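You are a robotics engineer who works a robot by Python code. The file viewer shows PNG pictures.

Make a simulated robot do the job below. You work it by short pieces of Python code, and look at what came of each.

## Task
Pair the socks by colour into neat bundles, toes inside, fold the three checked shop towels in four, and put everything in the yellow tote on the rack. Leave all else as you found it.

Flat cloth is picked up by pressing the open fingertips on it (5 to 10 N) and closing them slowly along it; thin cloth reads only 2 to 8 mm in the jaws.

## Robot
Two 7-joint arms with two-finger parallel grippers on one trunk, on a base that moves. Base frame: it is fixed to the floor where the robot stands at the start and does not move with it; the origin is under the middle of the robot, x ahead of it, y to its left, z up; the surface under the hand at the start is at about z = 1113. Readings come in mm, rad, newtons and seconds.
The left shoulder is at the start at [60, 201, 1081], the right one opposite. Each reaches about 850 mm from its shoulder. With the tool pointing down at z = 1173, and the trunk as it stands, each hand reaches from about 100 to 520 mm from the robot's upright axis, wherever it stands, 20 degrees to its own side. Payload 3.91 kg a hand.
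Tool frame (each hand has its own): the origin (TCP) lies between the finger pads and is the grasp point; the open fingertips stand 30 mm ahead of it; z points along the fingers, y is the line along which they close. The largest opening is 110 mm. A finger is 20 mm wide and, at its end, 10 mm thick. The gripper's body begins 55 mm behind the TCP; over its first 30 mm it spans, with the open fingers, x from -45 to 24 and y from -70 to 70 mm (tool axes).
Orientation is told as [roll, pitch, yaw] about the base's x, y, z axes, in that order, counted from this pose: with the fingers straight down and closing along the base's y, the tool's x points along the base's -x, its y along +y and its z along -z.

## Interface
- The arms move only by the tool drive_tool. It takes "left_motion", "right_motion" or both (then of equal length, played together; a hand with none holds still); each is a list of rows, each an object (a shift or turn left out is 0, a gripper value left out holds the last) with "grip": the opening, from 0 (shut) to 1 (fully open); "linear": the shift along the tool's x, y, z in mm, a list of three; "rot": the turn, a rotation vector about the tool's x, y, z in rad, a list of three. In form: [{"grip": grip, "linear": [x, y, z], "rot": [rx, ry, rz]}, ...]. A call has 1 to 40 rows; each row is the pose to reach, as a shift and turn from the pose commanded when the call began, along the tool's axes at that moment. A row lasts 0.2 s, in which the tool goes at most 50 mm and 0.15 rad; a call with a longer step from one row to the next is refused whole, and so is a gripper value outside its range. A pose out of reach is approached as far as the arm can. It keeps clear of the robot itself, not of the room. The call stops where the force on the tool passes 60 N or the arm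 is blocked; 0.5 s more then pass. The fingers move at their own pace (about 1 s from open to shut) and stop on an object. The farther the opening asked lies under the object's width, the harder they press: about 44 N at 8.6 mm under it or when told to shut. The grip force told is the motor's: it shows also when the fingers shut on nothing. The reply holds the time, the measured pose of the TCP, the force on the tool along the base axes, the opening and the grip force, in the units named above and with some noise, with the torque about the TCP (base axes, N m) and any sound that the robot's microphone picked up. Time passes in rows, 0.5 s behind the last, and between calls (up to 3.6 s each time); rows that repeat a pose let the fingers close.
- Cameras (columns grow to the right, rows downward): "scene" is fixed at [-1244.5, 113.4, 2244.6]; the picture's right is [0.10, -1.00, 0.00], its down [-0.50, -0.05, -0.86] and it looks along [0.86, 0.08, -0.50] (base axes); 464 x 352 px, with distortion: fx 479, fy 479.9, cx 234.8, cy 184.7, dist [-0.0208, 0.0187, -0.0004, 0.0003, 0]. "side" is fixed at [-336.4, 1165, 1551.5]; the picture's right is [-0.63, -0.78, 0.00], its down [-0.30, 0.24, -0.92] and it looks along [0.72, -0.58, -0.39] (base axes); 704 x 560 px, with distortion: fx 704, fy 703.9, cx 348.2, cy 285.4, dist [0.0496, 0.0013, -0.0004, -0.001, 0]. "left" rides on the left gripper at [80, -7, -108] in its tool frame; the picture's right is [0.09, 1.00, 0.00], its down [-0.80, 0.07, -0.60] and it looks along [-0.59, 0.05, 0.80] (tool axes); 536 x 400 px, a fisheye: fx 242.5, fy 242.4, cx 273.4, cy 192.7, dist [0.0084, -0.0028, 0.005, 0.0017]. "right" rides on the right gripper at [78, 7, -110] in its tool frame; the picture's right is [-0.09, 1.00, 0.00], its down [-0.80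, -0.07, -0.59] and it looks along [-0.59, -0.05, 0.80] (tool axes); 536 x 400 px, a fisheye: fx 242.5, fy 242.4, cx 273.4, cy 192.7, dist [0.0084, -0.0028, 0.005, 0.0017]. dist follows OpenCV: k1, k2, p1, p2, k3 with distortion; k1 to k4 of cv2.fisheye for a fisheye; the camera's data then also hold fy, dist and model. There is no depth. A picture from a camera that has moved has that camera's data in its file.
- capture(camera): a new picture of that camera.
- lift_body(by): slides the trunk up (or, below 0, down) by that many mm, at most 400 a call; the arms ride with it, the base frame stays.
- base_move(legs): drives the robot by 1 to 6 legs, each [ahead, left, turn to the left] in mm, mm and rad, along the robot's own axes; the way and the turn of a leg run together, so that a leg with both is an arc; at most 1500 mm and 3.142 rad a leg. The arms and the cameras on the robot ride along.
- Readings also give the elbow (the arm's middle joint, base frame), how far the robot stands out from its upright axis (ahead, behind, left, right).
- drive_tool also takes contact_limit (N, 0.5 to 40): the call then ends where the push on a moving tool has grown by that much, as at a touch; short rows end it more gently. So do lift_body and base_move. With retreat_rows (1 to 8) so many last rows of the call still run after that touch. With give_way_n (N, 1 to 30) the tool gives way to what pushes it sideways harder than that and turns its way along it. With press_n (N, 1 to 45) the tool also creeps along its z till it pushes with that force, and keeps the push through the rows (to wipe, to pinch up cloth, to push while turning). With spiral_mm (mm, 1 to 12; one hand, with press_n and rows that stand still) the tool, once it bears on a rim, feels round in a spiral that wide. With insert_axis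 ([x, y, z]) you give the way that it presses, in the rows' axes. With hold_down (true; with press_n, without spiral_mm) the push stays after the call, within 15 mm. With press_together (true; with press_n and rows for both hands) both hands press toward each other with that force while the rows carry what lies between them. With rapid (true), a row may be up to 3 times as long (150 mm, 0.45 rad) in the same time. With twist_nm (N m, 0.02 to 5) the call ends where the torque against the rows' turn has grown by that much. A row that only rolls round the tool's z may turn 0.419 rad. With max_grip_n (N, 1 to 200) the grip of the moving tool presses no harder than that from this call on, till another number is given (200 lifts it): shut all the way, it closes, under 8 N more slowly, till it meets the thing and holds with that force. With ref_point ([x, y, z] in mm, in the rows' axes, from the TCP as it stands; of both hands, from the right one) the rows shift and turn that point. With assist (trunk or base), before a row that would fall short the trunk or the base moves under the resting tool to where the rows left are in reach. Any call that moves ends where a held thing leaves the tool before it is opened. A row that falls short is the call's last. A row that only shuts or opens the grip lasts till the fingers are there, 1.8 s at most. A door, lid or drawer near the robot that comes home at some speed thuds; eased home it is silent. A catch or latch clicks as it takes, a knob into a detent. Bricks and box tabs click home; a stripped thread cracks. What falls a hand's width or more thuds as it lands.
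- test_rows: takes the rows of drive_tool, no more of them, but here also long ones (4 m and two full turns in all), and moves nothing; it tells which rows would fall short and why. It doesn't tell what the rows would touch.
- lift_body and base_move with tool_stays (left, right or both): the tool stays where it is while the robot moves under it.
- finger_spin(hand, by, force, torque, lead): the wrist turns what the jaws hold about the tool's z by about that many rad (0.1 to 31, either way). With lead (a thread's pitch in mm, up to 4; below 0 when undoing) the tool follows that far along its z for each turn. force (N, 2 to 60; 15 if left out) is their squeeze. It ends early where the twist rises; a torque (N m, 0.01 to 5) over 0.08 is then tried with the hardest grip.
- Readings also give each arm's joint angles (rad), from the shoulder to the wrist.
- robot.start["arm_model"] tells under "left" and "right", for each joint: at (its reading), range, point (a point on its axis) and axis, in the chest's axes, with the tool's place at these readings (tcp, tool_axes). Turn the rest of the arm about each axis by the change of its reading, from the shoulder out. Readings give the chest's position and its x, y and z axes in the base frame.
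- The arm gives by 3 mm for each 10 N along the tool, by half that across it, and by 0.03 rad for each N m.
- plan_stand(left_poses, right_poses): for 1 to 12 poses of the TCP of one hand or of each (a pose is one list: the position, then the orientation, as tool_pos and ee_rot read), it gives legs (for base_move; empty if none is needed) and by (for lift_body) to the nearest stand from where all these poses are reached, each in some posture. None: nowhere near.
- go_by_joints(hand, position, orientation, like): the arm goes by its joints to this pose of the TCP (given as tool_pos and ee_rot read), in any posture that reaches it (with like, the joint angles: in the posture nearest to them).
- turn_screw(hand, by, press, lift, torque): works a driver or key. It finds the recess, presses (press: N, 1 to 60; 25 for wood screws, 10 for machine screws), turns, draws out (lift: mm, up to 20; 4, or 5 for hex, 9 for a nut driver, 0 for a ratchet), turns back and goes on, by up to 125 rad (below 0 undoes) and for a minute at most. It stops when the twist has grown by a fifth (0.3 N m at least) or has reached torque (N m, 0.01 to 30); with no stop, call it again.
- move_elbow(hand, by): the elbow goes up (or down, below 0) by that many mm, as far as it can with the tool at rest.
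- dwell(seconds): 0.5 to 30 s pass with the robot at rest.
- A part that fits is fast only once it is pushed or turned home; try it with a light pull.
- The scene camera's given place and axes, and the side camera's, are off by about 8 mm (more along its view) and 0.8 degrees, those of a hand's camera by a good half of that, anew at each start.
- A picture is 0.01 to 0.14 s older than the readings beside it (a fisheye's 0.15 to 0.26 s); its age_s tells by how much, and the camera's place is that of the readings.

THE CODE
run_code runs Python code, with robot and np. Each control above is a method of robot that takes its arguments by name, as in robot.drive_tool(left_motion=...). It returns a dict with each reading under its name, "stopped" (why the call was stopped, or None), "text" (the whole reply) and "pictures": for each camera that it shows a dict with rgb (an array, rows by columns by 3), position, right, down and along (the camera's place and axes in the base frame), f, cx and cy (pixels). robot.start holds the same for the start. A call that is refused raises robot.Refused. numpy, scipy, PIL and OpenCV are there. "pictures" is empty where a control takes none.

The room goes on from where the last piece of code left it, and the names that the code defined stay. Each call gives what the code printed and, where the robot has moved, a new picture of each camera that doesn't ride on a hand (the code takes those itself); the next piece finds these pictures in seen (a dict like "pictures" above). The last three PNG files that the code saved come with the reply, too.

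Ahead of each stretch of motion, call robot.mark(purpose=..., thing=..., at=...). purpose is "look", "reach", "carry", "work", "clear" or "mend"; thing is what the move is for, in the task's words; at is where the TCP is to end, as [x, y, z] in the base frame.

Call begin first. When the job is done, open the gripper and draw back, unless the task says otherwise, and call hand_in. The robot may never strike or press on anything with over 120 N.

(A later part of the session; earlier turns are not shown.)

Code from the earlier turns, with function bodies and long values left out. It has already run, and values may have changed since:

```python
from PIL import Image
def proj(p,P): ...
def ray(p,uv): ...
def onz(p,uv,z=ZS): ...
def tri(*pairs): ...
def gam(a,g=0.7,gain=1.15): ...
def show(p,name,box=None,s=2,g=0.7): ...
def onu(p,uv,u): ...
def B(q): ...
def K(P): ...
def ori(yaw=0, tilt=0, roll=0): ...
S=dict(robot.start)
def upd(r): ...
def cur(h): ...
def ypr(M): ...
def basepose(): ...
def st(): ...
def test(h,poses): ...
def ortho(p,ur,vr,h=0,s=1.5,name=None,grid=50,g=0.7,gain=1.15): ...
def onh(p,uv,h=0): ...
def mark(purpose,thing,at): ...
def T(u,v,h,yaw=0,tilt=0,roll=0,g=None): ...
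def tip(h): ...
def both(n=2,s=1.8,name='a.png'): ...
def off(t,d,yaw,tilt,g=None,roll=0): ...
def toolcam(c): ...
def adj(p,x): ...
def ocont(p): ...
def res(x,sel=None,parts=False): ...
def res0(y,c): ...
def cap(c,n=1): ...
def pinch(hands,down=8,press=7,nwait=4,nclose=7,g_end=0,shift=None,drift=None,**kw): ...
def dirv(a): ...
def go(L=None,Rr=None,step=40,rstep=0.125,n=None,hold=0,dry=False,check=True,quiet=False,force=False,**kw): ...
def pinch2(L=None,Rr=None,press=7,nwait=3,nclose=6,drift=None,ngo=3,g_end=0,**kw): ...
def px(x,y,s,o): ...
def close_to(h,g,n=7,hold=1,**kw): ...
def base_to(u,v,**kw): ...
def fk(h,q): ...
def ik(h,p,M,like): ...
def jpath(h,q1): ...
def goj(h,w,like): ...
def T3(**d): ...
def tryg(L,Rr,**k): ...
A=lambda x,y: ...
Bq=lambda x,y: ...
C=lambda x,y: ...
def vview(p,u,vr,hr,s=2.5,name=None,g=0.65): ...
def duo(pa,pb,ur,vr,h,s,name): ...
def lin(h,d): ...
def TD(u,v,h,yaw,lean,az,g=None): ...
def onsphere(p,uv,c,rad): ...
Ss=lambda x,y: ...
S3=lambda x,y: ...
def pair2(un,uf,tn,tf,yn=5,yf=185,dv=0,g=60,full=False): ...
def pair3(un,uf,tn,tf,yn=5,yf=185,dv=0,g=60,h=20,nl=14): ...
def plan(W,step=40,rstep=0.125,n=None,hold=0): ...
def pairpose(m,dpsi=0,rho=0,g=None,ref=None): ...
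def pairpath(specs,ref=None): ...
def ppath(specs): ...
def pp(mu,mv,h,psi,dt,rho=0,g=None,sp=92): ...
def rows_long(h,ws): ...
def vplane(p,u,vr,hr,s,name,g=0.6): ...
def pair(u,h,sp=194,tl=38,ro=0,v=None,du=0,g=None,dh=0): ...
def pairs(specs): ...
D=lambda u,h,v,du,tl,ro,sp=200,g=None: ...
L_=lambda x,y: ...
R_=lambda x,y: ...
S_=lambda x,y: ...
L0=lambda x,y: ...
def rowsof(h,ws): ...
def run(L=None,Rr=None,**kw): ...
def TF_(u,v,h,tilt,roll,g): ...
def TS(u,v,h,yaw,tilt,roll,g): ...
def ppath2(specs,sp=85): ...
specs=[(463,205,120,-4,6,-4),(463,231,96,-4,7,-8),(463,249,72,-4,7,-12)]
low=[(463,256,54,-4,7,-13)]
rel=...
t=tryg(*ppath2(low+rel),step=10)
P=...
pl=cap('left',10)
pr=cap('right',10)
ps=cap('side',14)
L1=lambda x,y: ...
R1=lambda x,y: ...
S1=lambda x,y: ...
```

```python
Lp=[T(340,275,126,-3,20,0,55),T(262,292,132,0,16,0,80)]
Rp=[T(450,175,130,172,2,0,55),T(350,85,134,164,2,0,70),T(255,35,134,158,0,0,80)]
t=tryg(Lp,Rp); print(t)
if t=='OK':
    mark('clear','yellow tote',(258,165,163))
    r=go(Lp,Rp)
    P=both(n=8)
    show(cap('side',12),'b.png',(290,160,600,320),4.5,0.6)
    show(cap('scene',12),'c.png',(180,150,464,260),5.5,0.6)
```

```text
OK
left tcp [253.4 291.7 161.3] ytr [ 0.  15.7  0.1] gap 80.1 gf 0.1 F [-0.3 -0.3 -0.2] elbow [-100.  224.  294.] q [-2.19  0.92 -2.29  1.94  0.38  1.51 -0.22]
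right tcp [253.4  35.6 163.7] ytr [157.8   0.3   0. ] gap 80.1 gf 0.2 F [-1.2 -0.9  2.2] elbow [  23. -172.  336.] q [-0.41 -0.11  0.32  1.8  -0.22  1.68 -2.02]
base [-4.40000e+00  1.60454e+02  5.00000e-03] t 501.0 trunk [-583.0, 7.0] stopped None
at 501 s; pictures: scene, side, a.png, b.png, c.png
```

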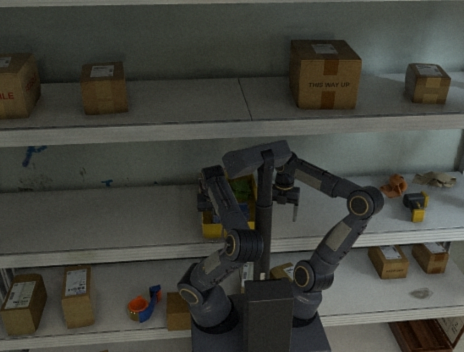

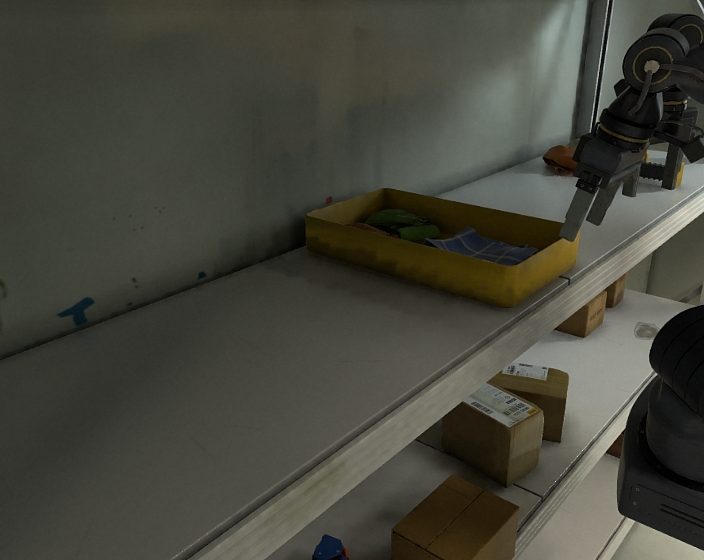

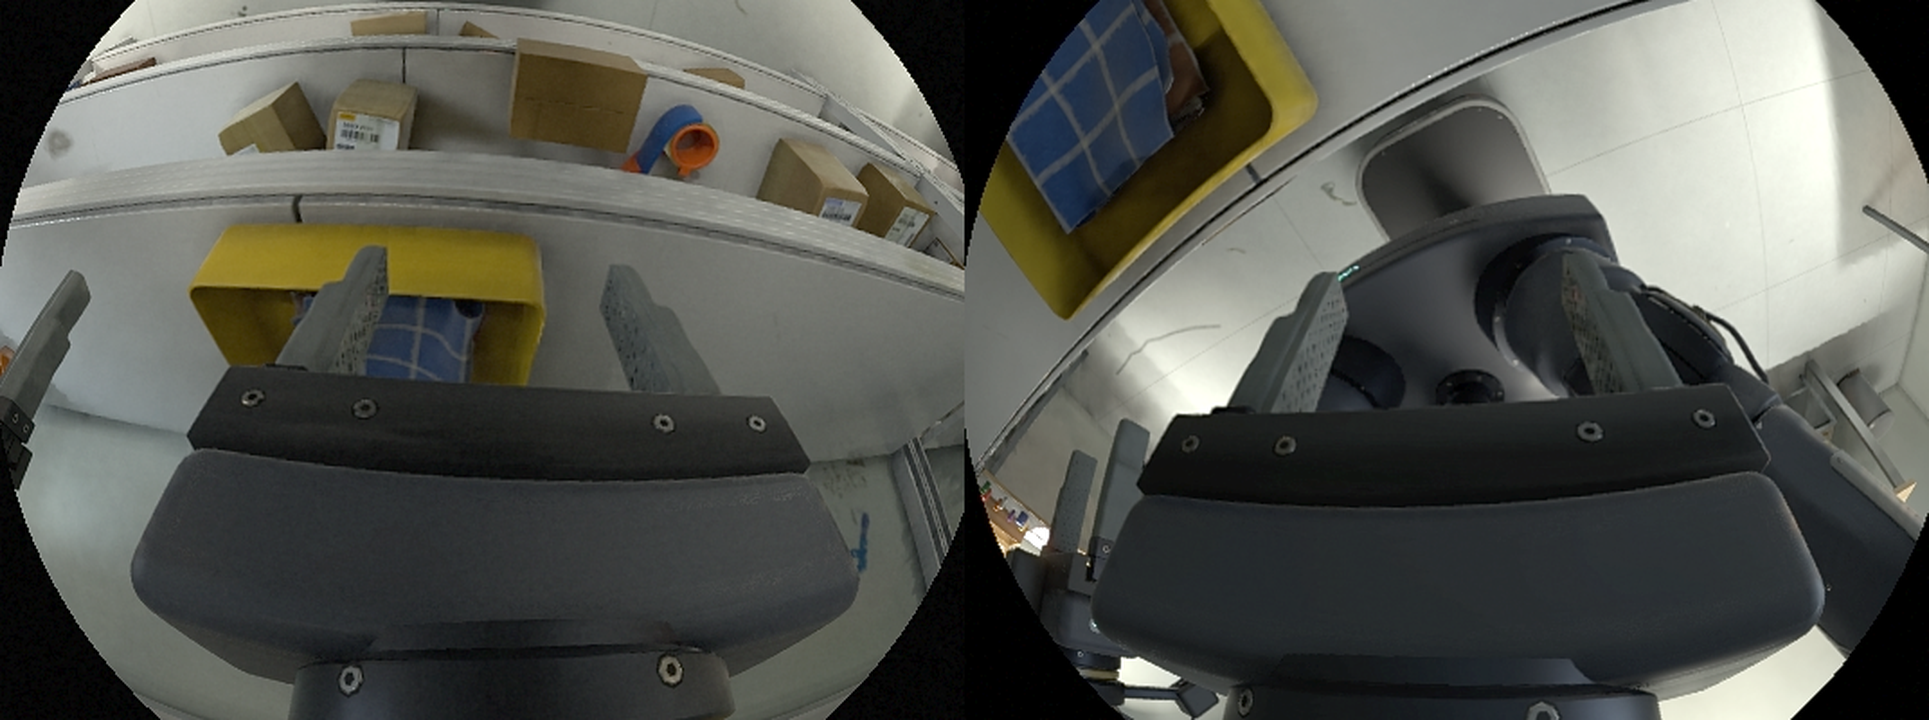

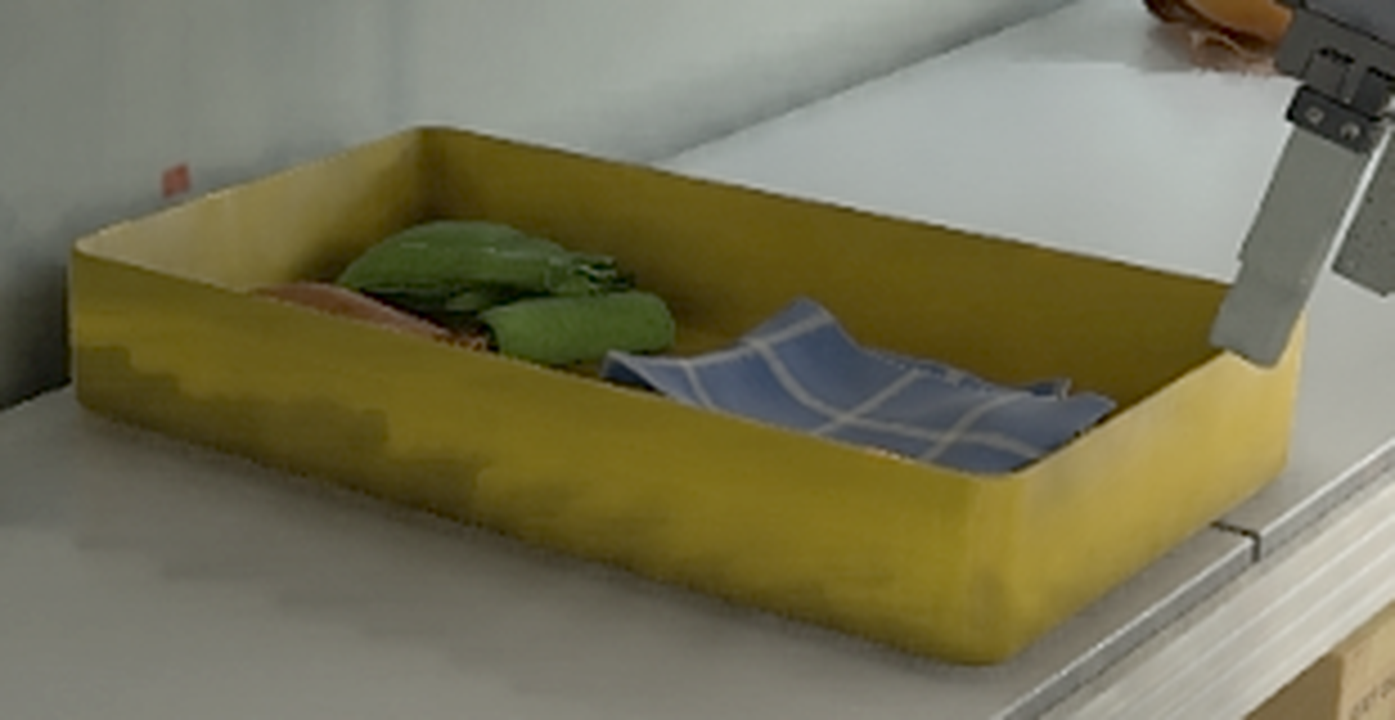

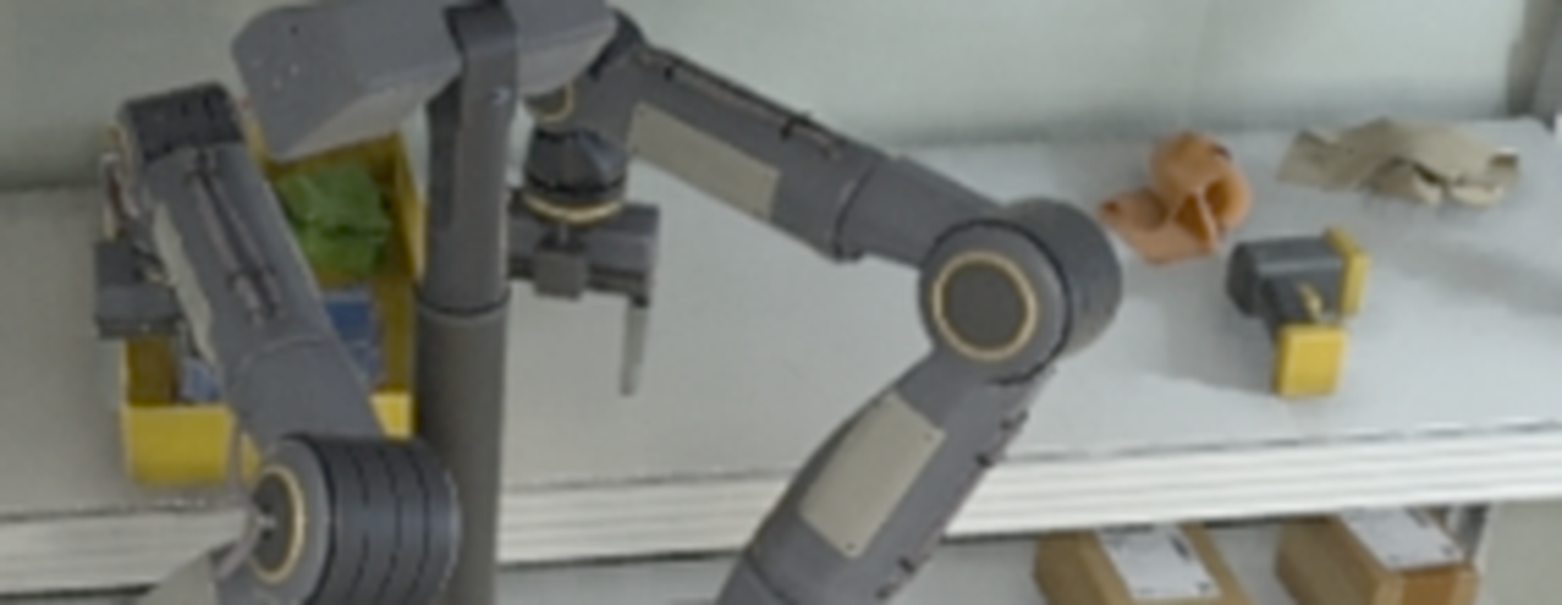

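```python
p0=robot.start['pictures']
print(p0.keys())
pc=cap('scene',8); ps=cap('side',8)
a=np.hstack([gam(p0['scene']['rgb']),gam(pc['rgb'])]); Image.fromarray(a).resize((a.shape[1]*2,a.shape[0]*2),Image.LANCZOS).save('a.png')
a=np.hstack([gam(p0['side']['rgb']),gam(ps['rgb'])]); Image.fromarray(a).resize((int(a.shape[1]*1.35),int(a.shape[0]*1.35)),Image.LANCZOS).save('b.png')
show(cap('right',14),'c.png',(10,0,160,140),8,0.5)
```

```text
dict_keys(['scene', 'right', 'left', 'side'])
at 501 s; pictures: a.png, b.png, c.png
```

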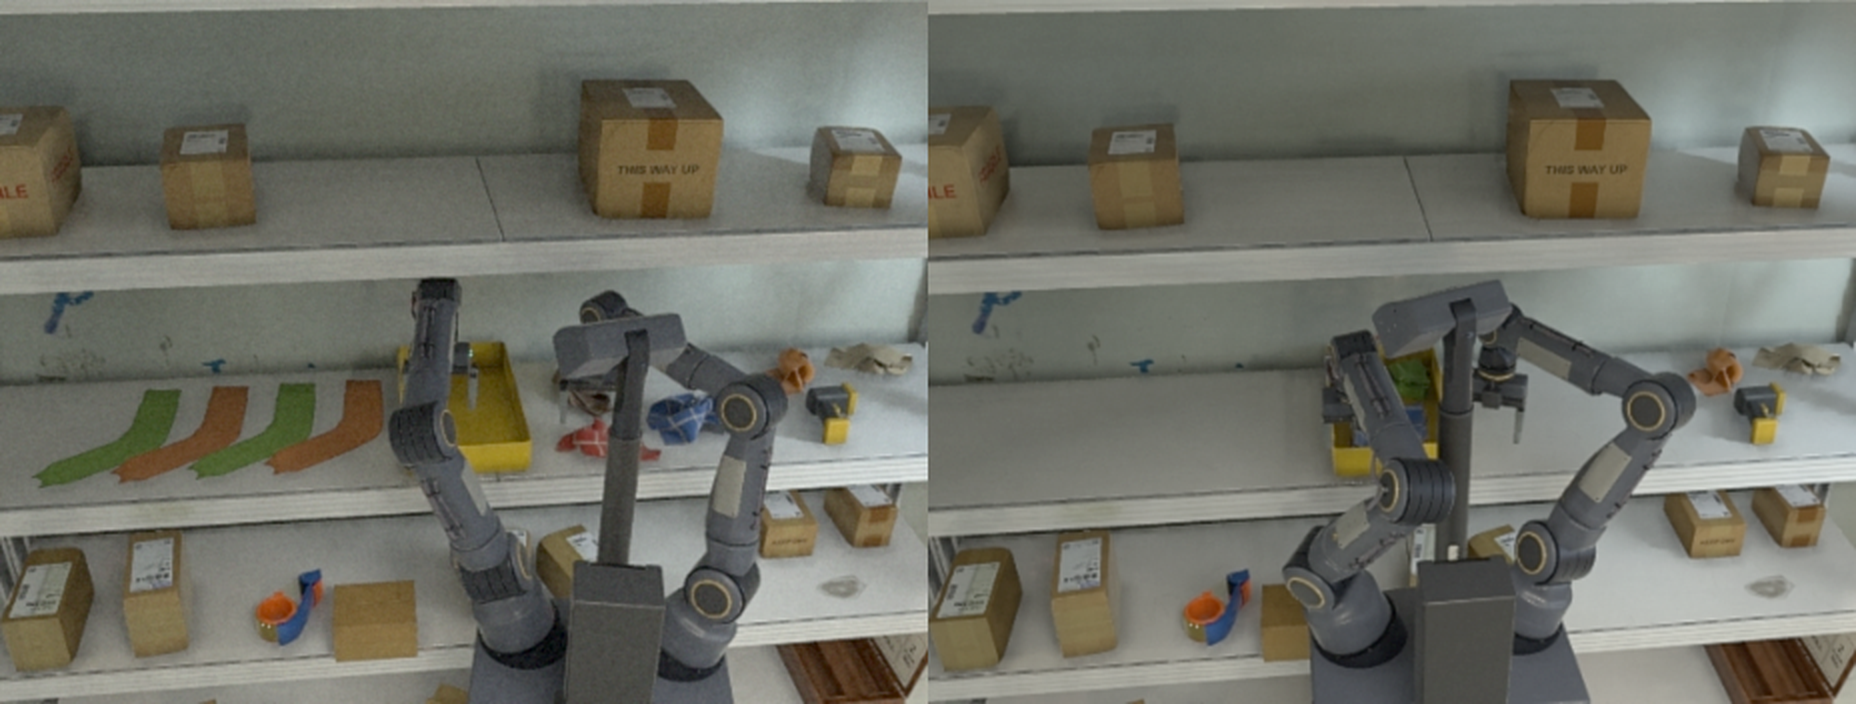

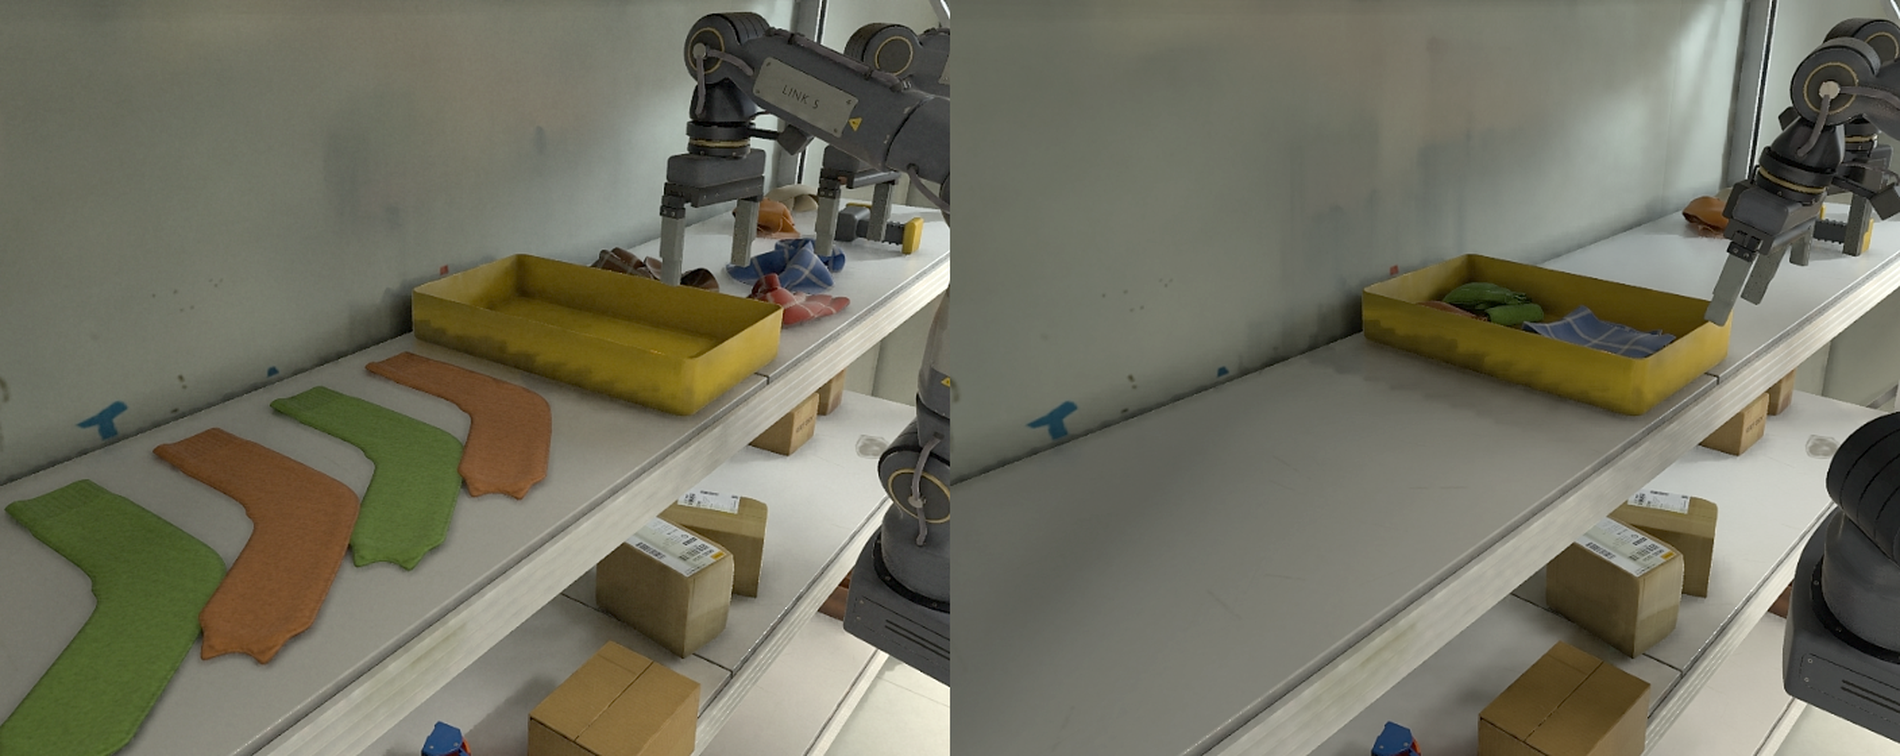

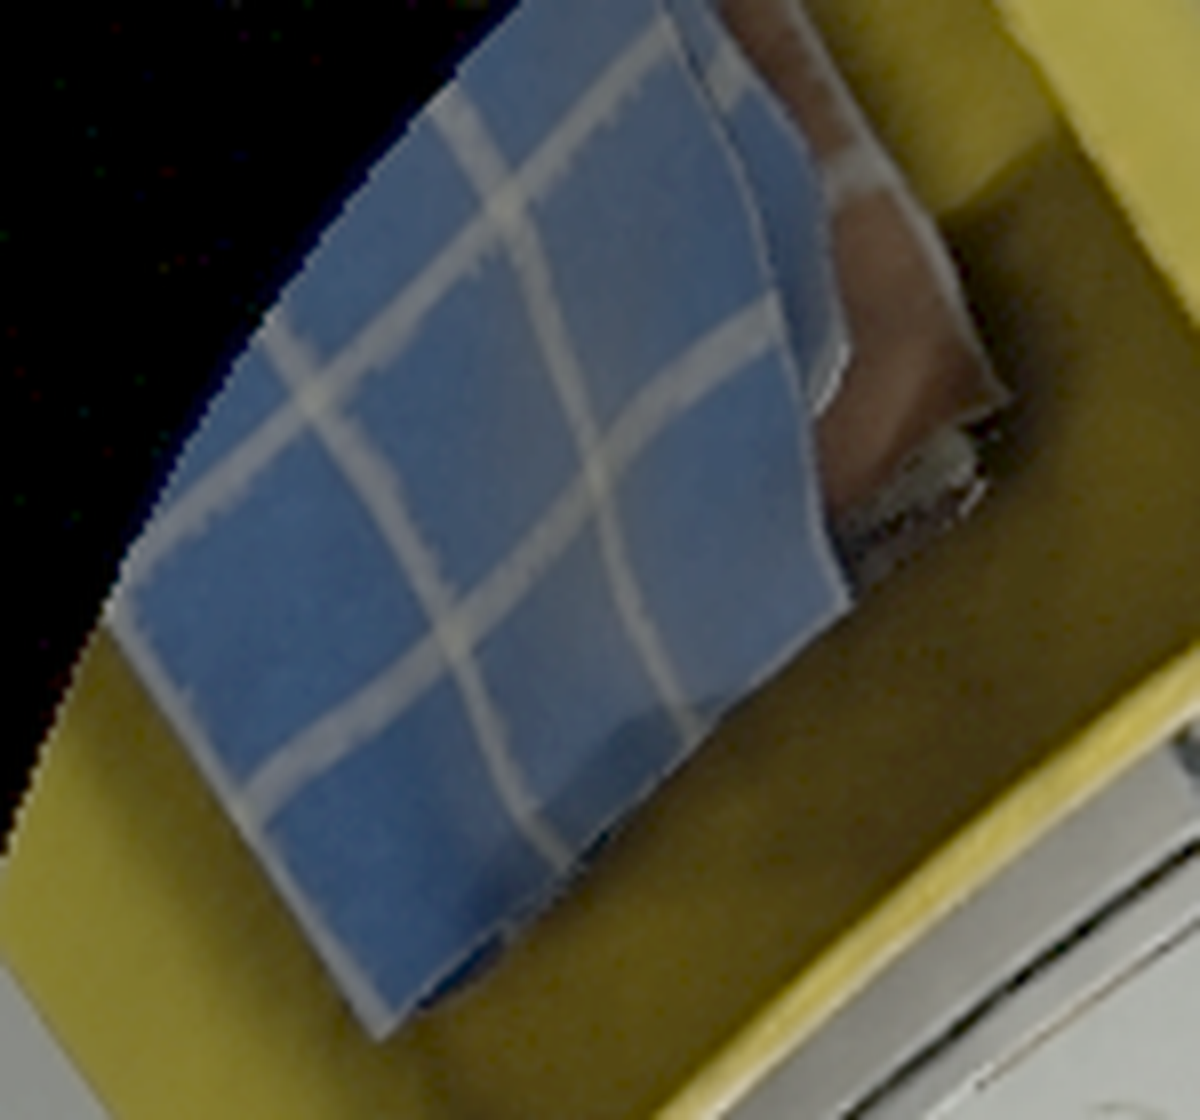

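Request:
hand_in()

```text
Handed in.
```

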